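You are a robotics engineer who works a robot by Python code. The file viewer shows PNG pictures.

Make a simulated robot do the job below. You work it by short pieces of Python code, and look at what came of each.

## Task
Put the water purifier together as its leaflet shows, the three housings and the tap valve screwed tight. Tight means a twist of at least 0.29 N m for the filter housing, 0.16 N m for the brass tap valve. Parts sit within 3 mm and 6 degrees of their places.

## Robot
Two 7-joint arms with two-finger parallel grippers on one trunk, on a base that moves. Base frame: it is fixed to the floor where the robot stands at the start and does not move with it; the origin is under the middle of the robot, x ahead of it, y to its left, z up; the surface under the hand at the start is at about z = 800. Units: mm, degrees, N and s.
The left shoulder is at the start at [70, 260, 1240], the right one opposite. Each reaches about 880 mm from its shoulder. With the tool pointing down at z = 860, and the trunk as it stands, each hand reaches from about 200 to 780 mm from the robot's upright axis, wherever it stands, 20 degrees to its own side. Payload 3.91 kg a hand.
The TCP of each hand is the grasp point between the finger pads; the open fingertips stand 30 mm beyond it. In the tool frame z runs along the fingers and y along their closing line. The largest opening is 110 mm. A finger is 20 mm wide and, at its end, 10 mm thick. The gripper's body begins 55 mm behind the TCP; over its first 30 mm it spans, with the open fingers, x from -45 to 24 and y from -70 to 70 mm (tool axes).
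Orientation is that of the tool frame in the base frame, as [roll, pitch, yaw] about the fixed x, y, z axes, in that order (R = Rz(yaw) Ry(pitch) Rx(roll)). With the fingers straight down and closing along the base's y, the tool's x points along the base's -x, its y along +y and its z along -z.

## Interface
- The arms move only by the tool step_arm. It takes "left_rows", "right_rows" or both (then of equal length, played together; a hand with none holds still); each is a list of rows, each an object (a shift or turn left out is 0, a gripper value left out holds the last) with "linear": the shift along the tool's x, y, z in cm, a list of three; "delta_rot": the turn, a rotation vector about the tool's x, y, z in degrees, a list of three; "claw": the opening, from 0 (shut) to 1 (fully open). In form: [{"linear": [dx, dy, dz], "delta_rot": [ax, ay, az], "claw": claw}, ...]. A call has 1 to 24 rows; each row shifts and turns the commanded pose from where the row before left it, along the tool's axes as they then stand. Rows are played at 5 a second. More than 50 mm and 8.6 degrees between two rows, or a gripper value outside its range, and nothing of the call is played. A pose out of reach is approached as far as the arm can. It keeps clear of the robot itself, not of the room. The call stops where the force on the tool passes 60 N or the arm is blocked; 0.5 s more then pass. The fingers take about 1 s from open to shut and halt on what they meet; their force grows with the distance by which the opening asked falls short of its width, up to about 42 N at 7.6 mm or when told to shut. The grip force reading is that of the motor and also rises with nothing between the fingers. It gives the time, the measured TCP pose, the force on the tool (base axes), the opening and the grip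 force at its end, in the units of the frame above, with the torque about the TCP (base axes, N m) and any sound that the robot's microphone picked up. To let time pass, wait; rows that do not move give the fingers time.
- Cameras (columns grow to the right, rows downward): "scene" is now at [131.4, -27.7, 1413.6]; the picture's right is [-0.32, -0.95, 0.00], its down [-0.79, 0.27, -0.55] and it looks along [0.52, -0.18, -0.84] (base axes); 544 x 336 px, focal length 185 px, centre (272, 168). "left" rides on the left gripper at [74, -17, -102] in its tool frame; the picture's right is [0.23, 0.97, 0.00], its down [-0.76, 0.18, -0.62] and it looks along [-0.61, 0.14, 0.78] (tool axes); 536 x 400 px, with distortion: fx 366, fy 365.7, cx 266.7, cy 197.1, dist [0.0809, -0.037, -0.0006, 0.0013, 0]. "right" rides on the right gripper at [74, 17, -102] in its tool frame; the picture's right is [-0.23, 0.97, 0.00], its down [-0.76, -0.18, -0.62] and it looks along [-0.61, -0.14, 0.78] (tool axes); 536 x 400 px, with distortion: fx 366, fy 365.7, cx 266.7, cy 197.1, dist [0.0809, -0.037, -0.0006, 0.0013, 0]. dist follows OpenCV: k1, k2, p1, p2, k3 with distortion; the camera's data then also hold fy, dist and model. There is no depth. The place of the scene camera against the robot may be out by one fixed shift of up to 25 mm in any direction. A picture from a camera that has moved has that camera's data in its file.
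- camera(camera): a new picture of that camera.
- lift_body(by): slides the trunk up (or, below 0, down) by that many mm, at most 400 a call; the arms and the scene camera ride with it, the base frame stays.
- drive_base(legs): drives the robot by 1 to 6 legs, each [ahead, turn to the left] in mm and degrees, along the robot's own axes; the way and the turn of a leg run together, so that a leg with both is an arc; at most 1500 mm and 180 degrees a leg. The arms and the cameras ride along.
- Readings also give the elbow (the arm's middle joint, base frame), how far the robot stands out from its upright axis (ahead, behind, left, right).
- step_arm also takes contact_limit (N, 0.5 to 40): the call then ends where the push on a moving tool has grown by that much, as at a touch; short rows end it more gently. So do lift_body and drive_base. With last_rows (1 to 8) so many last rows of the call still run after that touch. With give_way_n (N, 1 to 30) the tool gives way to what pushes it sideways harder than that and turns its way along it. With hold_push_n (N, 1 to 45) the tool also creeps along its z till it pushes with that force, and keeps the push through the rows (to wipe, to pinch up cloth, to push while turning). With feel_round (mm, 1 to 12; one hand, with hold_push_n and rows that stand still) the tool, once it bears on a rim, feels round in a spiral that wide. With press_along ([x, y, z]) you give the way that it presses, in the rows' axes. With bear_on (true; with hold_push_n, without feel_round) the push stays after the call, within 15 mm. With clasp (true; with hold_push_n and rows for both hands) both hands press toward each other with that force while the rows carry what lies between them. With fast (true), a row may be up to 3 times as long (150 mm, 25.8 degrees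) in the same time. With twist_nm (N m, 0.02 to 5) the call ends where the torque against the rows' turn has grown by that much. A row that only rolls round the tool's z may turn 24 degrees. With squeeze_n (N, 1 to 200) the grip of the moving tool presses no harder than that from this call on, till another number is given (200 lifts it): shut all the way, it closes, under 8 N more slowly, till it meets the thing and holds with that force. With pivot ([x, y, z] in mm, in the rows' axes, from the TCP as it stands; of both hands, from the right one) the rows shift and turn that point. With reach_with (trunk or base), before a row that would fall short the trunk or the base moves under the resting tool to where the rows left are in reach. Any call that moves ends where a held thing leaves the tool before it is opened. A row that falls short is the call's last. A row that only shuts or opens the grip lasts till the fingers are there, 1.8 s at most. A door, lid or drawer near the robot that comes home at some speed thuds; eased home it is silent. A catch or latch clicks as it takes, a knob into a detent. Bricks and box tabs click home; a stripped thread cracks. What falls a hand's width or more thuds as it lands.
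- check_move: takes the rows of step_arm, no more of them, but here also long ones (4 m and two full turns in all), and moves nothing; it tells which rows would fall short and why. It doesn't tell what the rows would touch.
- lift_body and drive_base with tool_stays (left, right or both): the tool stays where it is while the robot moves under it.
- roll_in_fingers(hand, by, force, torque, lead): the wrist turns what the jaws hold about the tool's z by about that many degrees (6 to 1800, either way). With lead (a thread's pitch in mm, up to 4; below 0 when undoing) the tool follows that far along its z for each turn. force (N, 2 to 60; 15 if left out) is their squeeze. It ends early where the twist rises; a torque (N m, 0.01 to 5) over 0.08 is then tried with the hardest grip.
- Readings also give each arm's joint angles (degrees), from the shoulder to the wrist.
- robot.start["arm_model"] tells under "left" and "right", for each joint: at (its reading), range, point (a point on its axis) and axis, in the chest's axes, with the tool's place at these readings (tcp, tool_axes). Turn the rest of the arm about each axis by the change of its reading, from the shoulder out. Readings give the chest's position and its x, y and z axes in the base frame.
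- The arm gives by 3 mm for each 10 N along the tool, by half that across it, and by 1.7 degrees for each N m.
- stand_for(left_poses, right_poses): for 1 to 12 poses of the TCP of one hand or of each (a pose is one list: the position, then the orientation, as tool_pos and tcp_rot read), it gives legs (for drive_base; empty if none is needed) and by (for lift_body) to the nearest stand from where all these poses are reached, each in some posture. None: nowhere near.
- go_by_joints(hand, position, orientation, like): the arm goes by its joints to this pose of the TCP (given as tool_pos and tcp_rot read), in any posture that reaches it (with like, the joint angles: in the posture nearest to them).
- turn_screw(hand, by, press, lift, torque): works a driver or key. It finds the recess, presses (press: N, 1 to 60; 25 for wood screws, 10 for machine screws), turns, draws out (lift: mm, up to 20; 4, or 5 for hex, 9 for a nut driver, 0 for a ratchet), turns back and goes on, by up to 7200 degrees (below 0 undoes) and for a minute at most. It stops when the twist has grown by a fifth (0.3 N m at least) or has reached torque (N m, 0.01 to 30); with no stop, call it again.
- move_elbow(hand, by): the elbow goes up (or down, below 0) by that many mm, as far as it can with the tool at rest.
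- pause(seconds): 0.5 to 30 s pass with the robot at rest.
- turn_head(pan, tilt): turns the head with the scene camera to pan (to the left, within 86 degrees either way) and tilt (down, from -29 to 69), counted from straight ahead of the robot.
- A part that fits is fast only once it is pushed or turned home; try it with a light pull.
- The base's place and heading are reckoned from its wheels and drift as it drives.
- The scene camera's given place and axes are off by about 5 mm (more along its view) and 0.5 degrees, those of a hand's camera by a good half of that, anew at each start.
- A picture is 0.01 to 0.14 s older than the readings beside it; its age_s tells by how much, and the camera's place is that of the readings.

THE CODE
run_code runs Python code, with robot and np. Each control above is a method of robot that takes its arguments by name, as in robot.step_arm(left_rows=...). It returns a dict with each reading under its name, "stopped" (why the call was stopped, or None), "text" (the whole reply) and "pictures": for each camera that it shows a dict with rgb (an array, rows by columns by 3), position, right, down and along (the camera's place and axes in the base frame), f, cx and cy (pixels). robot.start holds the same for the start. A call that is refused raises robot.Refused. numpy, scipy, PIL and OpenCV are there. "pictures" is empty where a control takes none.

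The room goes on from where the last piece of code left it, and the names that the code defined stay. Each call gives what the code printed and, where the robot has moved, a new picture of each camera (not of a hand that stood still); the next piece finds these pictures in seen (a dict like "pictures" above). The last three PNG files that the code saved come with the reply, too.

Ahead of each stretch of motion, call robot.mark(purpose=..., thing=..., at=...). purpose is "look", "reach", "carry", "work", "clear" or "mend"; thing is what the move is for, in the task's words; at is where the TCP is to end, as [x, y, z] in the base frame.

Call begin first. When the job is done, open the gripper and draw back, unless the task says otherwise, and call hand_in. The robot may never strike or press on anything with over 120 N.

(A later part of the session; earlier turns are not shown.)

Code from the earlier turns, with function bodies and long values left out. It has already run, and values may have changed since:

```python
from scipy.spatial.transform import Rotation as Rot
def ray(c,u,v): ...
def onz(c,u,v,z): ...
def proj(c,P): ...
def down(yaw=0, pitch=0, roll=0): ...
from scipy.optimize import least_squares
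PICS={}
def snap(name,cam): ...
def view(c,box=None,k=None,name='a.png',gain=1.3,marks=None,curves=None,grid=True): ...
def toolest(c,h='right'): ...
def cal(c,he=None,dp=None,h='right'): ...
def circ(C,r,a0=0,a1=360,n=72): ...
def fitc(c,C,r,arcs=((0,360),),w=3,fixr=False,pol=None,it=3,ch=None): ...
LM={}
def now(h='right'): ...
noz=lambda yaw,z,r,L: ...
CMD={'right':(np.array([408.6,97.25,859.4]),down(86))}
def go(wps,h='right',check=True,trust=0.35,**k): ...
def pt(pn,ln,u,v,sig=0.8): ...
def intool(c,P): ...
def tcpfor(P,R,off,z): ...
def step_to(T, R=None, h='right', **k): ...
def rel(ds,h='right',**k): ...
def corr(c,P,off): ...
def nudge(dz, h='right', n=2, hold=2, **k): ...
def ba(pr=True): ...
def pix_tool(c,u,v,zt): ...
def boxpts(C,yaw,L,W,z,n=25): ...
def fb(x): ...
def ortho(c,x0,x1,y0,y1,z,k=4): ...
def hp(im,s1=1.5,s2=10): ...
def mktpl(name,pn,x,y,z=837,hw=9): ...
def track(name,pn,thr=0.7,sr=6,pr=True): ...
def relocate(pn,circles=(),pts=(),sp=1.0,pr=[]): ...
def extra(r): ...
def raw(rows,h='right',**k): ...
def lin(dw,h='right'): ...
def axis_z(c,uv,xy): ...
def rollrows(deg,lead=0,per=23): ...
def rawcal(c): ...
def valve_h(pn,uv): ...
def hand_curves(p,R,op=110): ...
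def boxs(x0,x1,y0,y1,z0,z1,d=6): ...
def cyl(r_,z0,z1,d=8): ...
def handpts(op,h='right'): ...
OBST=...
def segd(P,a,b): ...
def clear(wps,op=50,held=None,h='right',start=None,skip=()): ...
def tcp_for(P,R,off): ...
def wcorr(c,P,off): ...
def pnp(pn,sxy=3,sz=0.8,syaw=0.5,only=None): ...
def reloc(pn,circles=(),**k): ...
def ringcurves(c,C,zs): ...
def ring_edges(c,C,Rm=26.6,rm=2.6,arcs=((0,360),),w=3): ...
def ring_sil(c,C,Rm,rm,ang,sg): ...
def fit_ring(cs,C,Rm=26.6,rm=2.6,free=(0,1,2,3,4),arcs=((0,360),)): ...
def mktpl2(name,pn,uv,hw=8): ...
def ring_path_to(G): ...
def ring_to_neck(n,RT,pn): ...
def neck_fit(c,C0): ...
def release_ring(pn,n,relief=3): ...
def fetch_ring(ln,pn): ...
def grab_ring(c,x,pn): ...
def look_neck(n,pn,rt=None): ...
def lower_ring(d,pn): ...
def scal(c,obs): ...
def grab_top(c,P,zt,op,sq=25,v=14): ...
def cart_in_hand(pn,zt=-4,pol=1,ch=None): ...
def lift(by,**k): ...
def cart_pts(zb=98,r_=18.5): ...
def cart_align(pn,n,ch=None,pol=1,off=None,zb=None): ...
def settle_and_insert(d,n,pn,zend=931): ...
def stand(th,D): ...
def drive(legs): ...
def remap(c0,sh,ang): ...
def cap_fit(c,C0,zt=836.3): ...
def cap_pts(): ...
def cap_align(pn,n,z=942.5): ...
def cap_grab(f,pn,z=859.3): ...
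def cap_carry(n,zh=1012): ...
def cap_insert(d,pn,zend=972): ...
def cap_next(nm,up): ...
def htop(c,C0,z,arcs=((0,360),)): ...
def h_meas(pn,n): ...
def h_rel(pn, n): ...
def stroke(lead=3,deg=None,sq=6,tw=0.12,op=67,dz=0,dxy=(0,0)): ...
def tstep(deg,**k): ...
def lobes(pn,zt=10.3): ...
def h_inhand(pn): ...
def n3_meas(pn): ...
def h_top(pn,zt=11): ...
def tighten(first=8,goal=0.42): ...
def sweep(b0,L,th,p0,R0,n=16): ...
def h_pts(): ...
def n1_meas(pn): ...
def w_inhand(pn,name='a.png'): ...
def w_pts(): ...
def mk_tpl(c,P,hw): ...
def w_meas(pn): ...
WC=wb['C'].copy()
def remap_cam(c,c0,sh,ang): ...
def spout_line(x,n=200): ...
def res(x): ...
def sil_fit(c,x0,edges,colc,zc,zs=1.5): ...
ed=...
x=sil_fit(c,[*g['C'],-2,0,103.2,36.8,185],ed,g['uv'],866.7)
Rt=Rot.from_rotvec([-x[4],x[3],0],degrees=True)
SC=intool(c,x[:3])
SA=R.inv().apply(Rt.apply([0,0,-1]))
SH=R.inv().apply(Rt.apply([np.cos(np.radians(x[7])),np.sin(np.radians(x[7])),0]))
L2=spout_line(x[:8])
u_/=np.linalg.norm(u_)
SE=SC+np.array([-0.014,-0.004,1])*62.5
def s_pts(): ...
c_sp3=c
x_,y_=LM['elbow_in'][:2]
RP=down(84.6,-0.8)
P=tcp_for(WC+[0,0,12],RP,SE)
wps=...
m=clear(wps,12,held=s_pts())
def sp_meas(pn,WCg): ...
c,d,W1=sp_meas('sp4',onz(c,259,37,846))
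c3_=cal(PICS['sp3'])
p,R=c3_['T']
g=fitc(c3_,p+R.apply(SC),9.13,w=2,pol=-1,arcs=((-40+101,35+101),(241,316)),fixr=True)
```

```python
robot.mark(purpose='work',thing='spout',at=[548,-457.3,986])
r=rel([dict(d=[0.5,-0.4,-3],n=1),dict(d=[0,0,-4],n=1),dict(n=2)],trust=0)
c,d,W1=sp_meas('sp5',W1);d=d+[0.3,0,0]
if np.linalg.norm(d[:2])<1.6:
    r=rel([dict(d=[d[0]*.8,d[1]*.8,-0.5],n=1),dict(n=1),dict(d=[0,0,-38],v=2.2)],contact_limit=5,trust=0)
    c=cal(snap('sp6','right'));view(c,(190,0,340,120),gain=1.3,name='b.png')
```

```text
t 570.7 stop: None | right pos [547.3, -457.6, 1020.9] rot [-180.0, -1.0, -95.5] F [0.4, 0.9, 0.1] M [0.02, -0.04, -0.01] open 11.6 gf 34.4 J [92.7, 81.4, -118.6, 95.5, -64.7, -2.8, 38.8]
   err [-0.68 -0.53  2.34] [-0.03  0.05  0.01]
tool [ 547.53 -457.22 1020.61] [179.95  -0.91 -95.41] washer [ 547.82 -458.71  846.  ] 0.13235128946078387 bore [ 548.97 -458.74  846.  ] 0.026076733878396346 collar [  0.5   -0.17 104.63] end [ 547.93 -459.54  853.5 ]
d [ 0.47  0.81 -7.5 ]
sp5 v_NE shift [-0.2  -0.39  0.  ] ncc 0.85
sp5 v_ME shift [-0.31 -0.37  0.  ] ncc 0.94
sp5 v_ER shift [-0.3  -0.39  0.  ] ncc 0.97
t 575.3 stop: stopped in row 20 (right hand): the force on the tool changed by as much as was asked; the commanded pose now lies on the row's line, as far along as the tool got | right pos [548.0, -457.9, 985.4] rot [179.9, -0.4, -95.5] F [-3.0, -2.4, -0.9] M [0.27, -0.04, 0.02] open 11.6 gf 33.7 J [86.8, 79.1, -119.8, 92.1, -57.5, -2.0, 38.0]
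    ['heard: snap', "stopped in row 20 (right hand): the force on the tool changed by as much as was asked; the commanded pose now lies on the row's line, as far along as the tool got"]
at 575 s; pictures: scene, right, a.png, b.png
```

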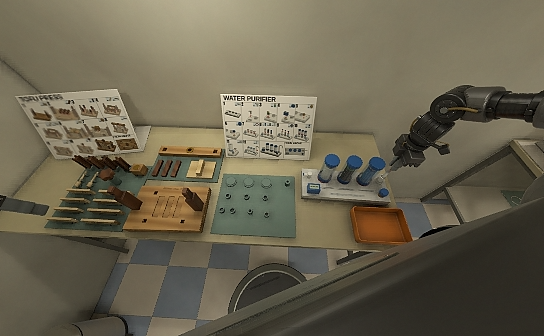

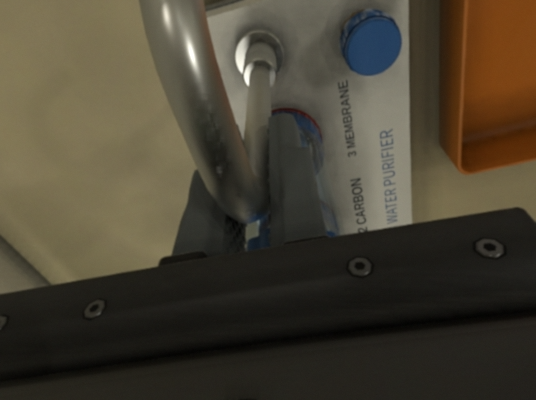

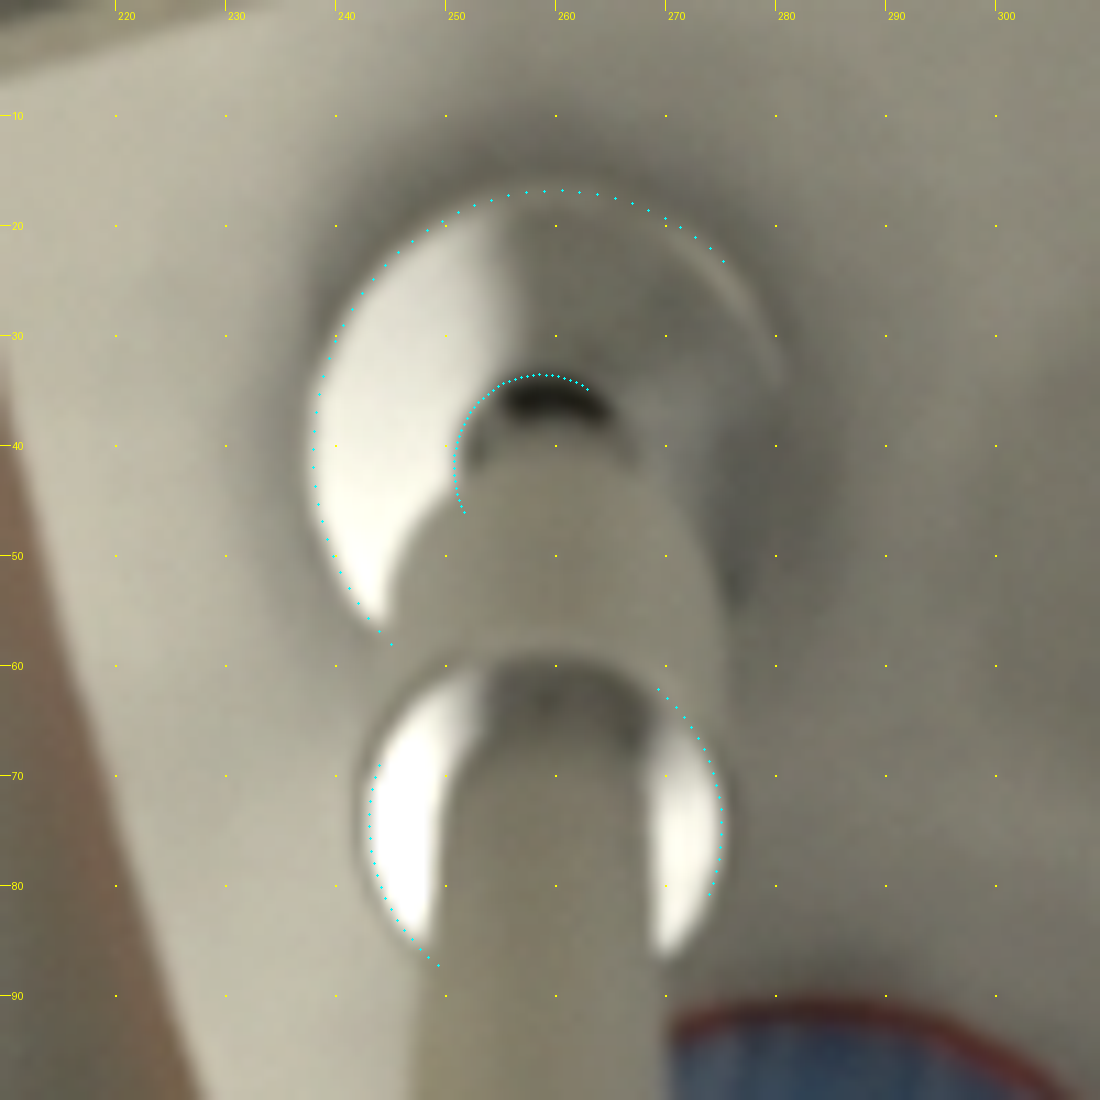

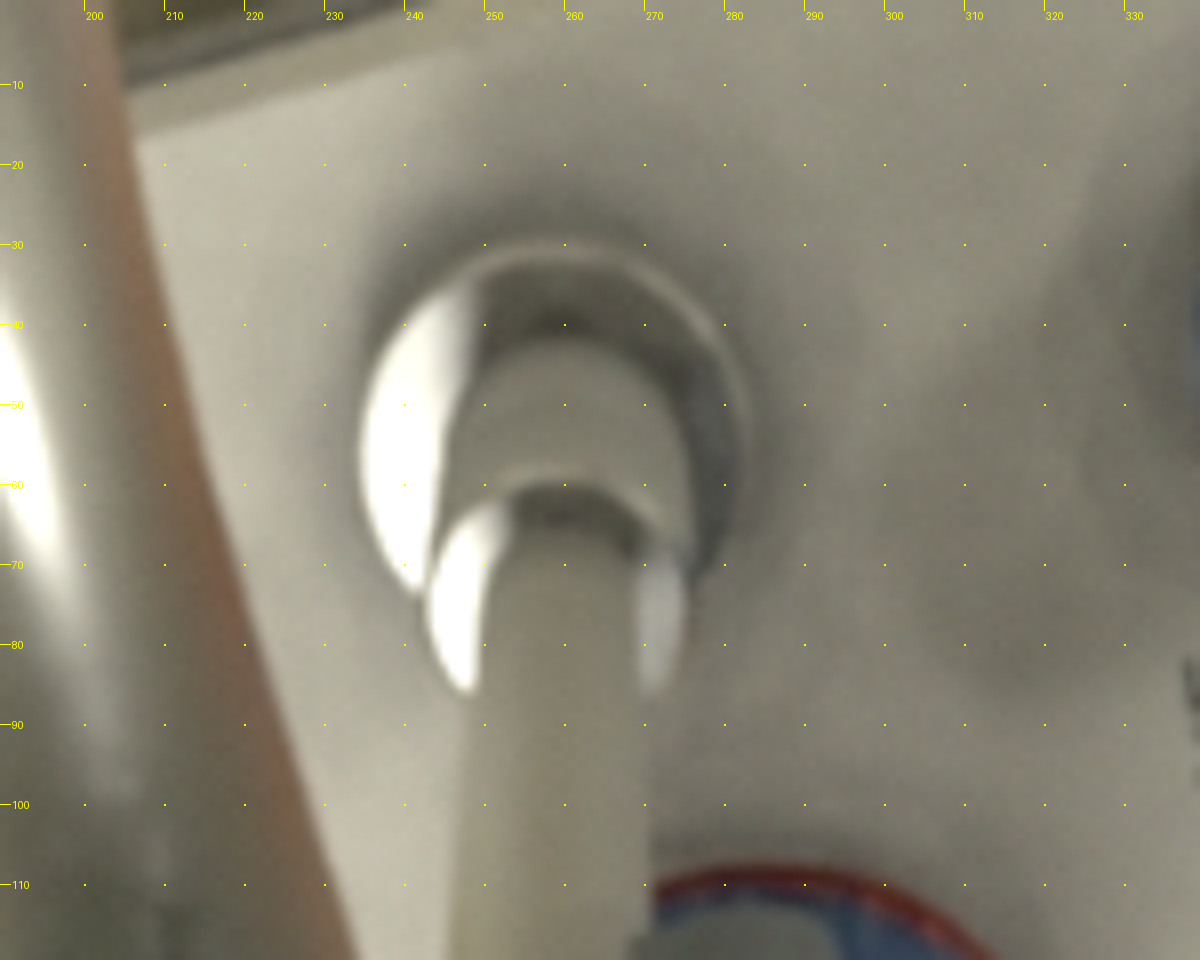

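```python
robot.mark(purpose='work',thing='spout',at=[548,-457.9,985])
r=nudge(-3.3);print(r.get('right_mean force'))
r=nudge(4.7);print(r.get('right_mean force'))
c=cal(snap('sp7','right'));view(c,(190,0,340,120),gain=1.3,name='b.png')
```

```text
t 576.1 stop: None | right pos [548.0, -457.9, 985.4] rot [179.9, -0.4, -95.6] F [-1.9, -3.5, 9.7] M [0.31, -0.04, 0.06] open 11.6 gf 33.3 J [86.6, 78.9, -119.7, 91.8, -57.4, -1.9, 37.8]
[-2.69, -4.08, 8.63]
t 577.0 stop: None | right pos [548.0, -457.9, 985.4] rot [179.9, -0.4, -95.5] F [-3.4, -2.0, -2.3] M [0.29, -0.12, -0.01] open 11.6 gf 34.1 J [86.7, 79.1, -119.6, 92.1, -57.6, -2.1, 37.9]
[-3.1, -2.01, -2.14]
at 577 s; pictures: scene, b.png
```

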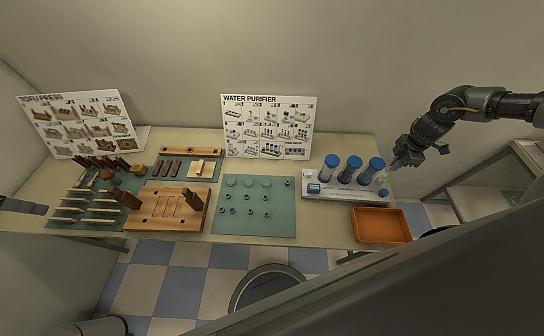

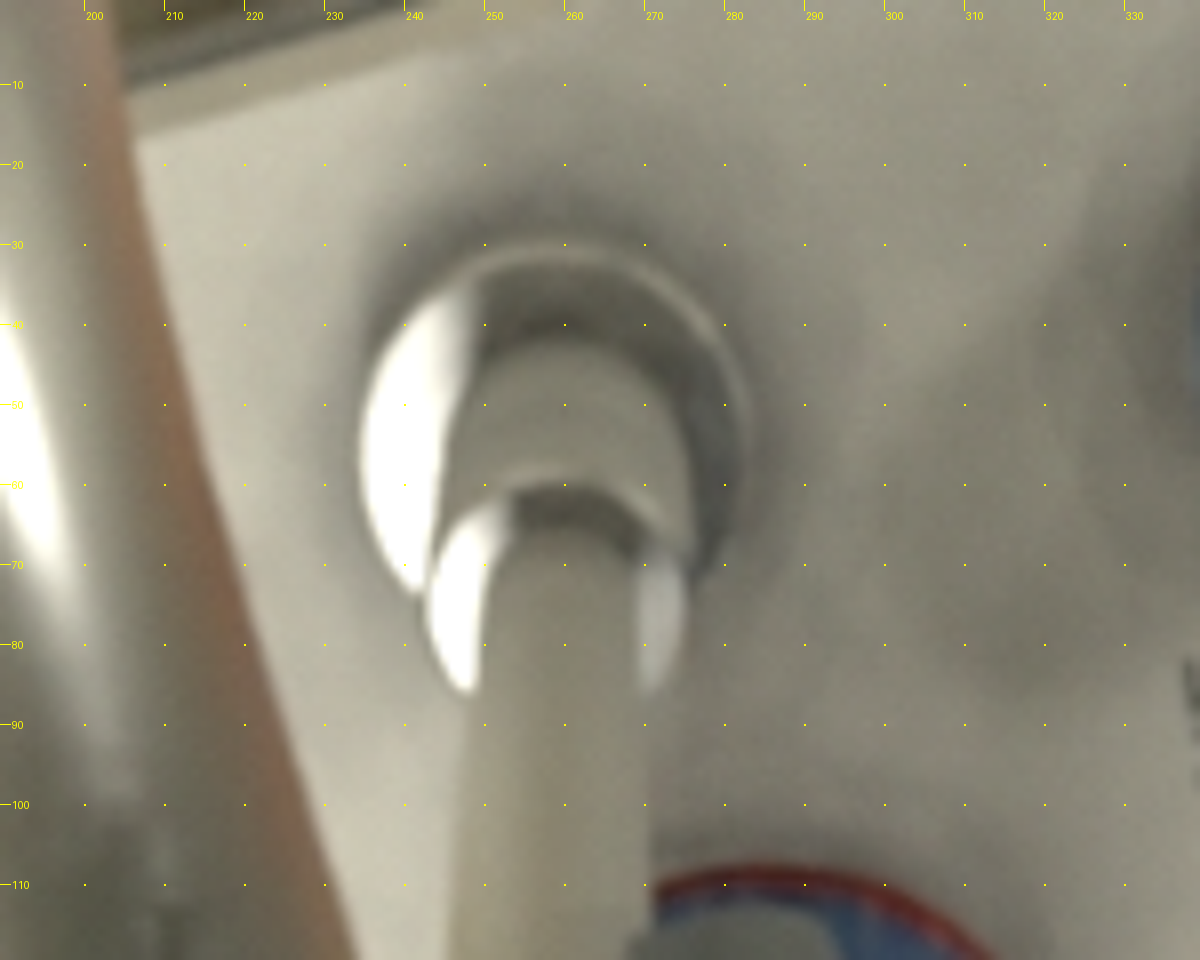

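```python
r=nudge(0.8);print(r.get('right_mean force'))
ok=r['right_mean force'][2]<-3 and r['right_tool_pos'][2]<987
print(ok)
if ok:
    p,R=CMD['right']
    wps=[dict(p=p+[0,0,-2],n=1,c=40),dict(n=1),dict(p=[p[0]-0.5,p[1]-1,1078],v=24)]
    robot.mark(purpose='clear',thing='spout',at=[p[0],p[1],1078])
    r=go(wps)
    c=cal(snap('f1','right'));view(c,gain=1.3)
```

```text
t 577.9 stop: None | right pos [548.0, -457.9, 985.4] rot [179.9, -0.4, -95.5] F [-2.3, -4.2, -5.0] M [0.3, -0.12, 0.0] open 11.6 gf 33.9 J [86.7, 79.2, -119.5, 92.2, -57.6, -2.2, 38.0]
[-2.47, -2.97, -4.0]
True
t 579.7 stop: None | right pos [548.4, -456.9, 1076.7] rot [-180.0, -1.0, -95.5] F [0.6, 0.1, 0.3] M [-0.03, 0.0, 0.0] open 40.3 gf 0.0 J [97.4, 84.2, -110.8, 98.4, -77.2, -2.0, 39.2]
   err [ 1.94  1.7  -1.87] [-0.56 -0.01  0.03]
at 580 s; pictures: scene, right, a.png
```

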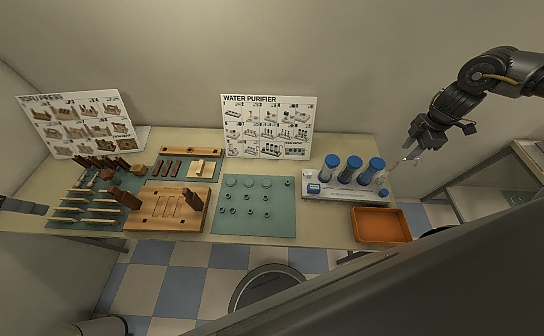

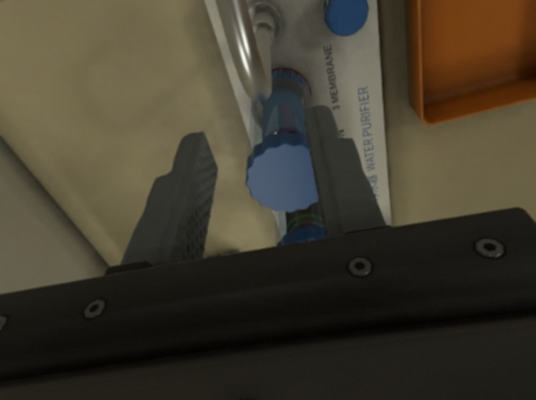

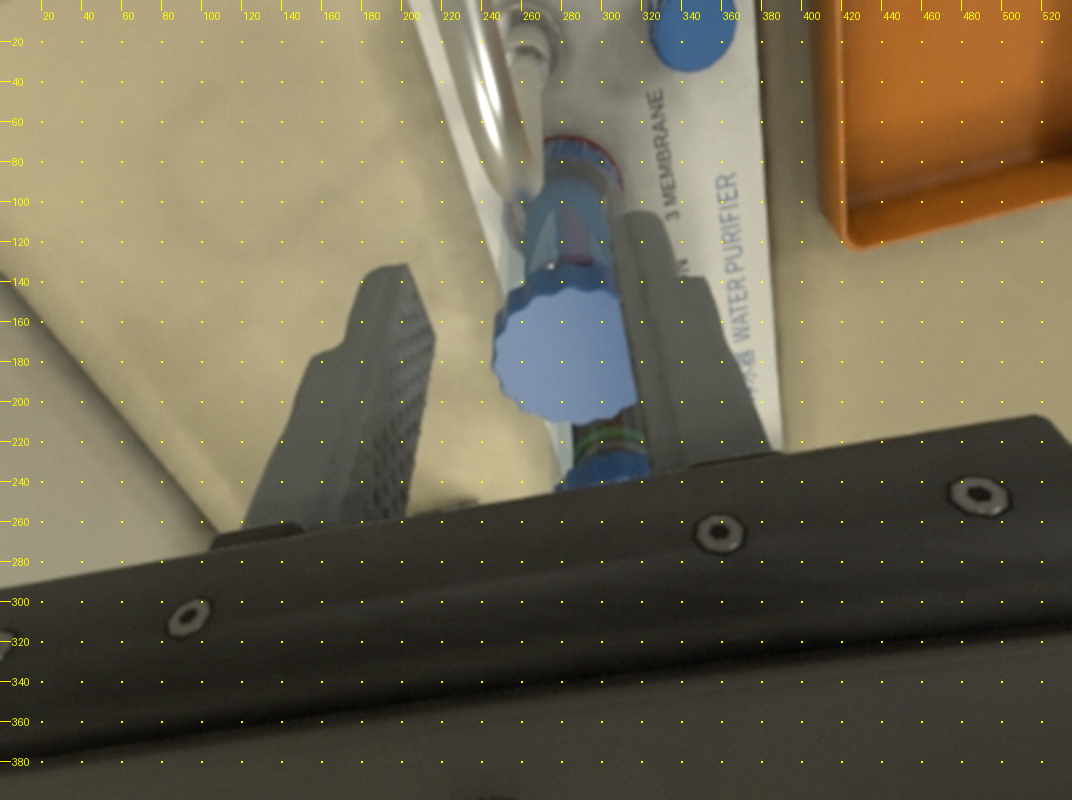

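```python
robot.mark(purpose='clear',thing='water purifier',at=[400,-450,1115])
r=go([dict(p=[500,-456,1100],R=down(68),c=110),dict(p=[400,-450,1115],R=down(28))])
c=cal(snap('f2','right'));s=snap('f2s','scene')
Lf=spout_line([548.2,-458.3,881,0,0,103.5,36.95,-94.3])
view(c,gain=1.3,curves=[proj(c,Lf[::8])]);view(s,(280,130,430,240),name='b.png',gain=1.2)
view(s,(0,70,330,270),name='c.png',gain=1.2,grid=False)
```

```text
t 581.8 stop: None | right pos [400.0, -450.6, 1114.4] rot [-179.4, 0.0, -151.9] F [-0.8, -0.5, -0.3] M [-0.01, -0.01, 0.03] open 109.6 gf 0.2 J [74.1, 104.1, -84.8, 131.5, -80.0, -4.4, 108.8]
   err [ 0.26 -0.8  -0.61] [-0.45 -0.25  0.14]
at 582 s; pictures: scene, right, a.png, b.png, c.png
```

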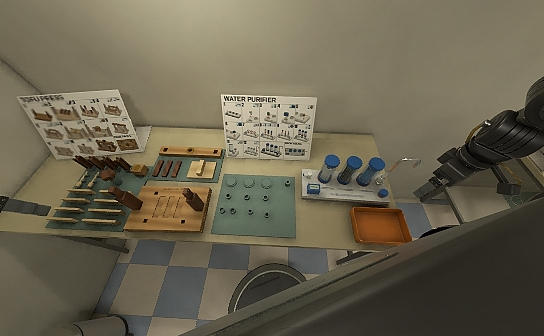

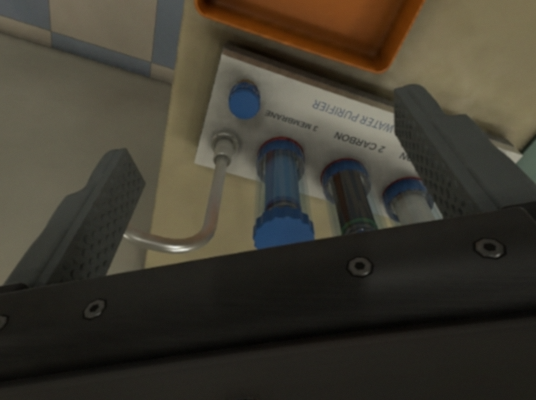

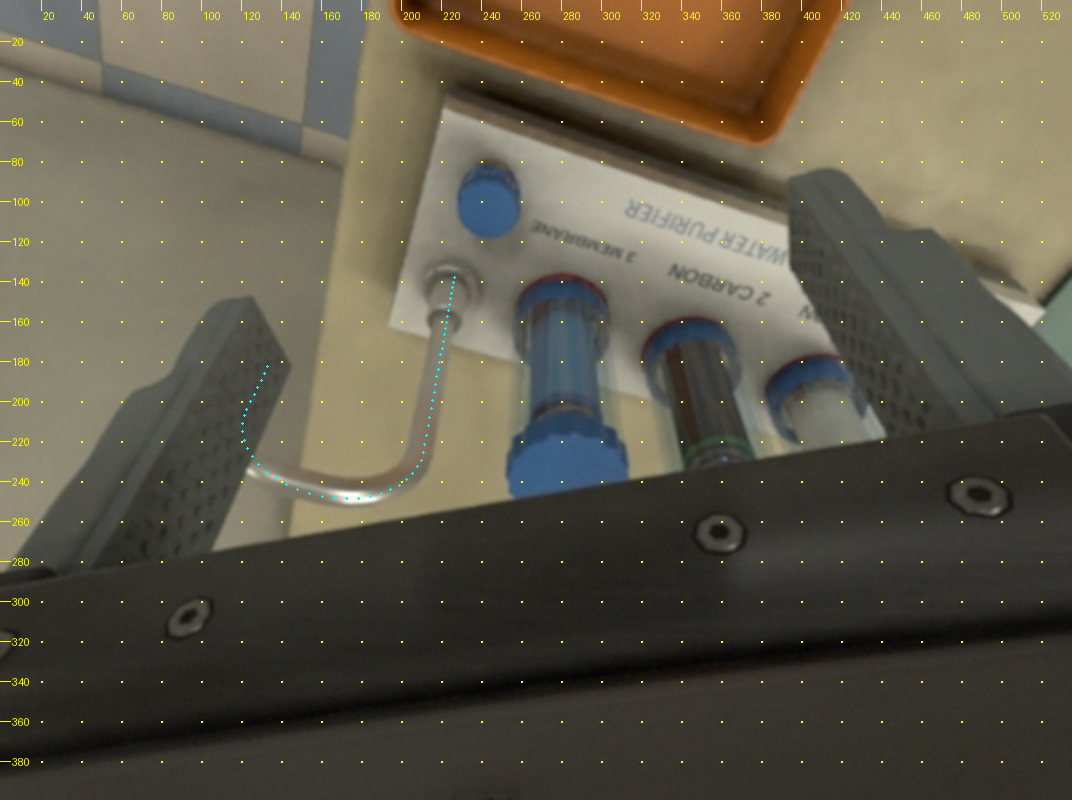

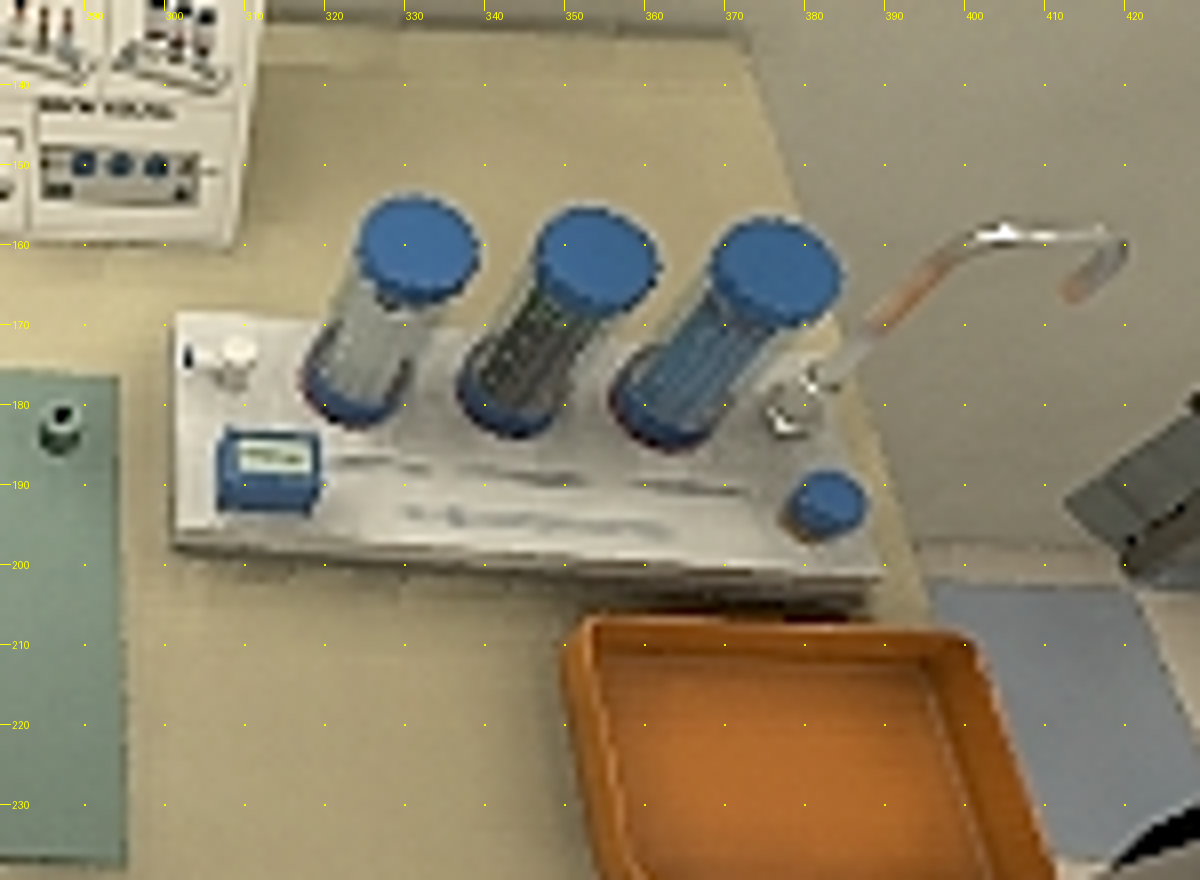

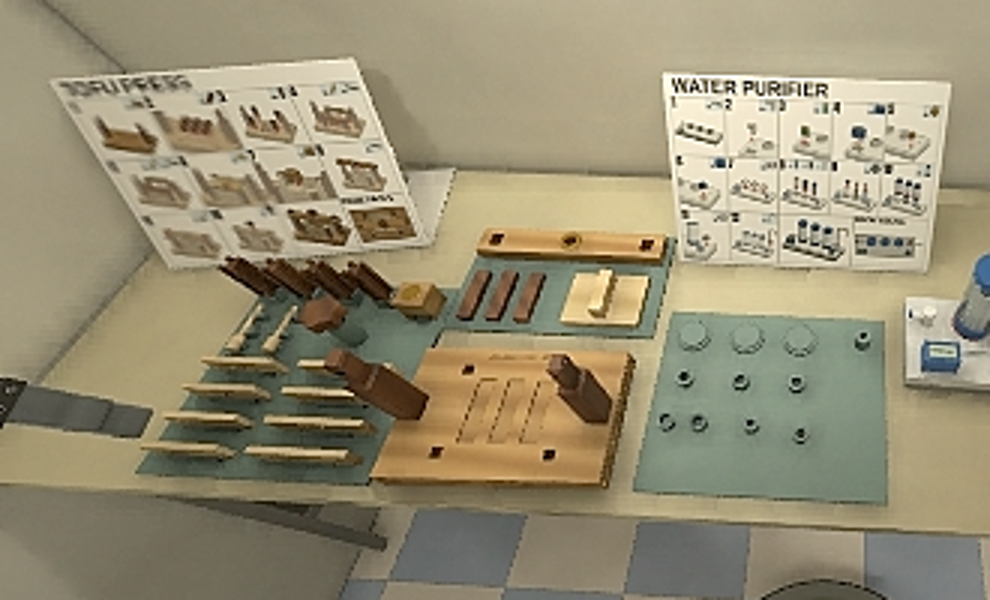

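Request:
hand_in()

```text
Handed in.
```

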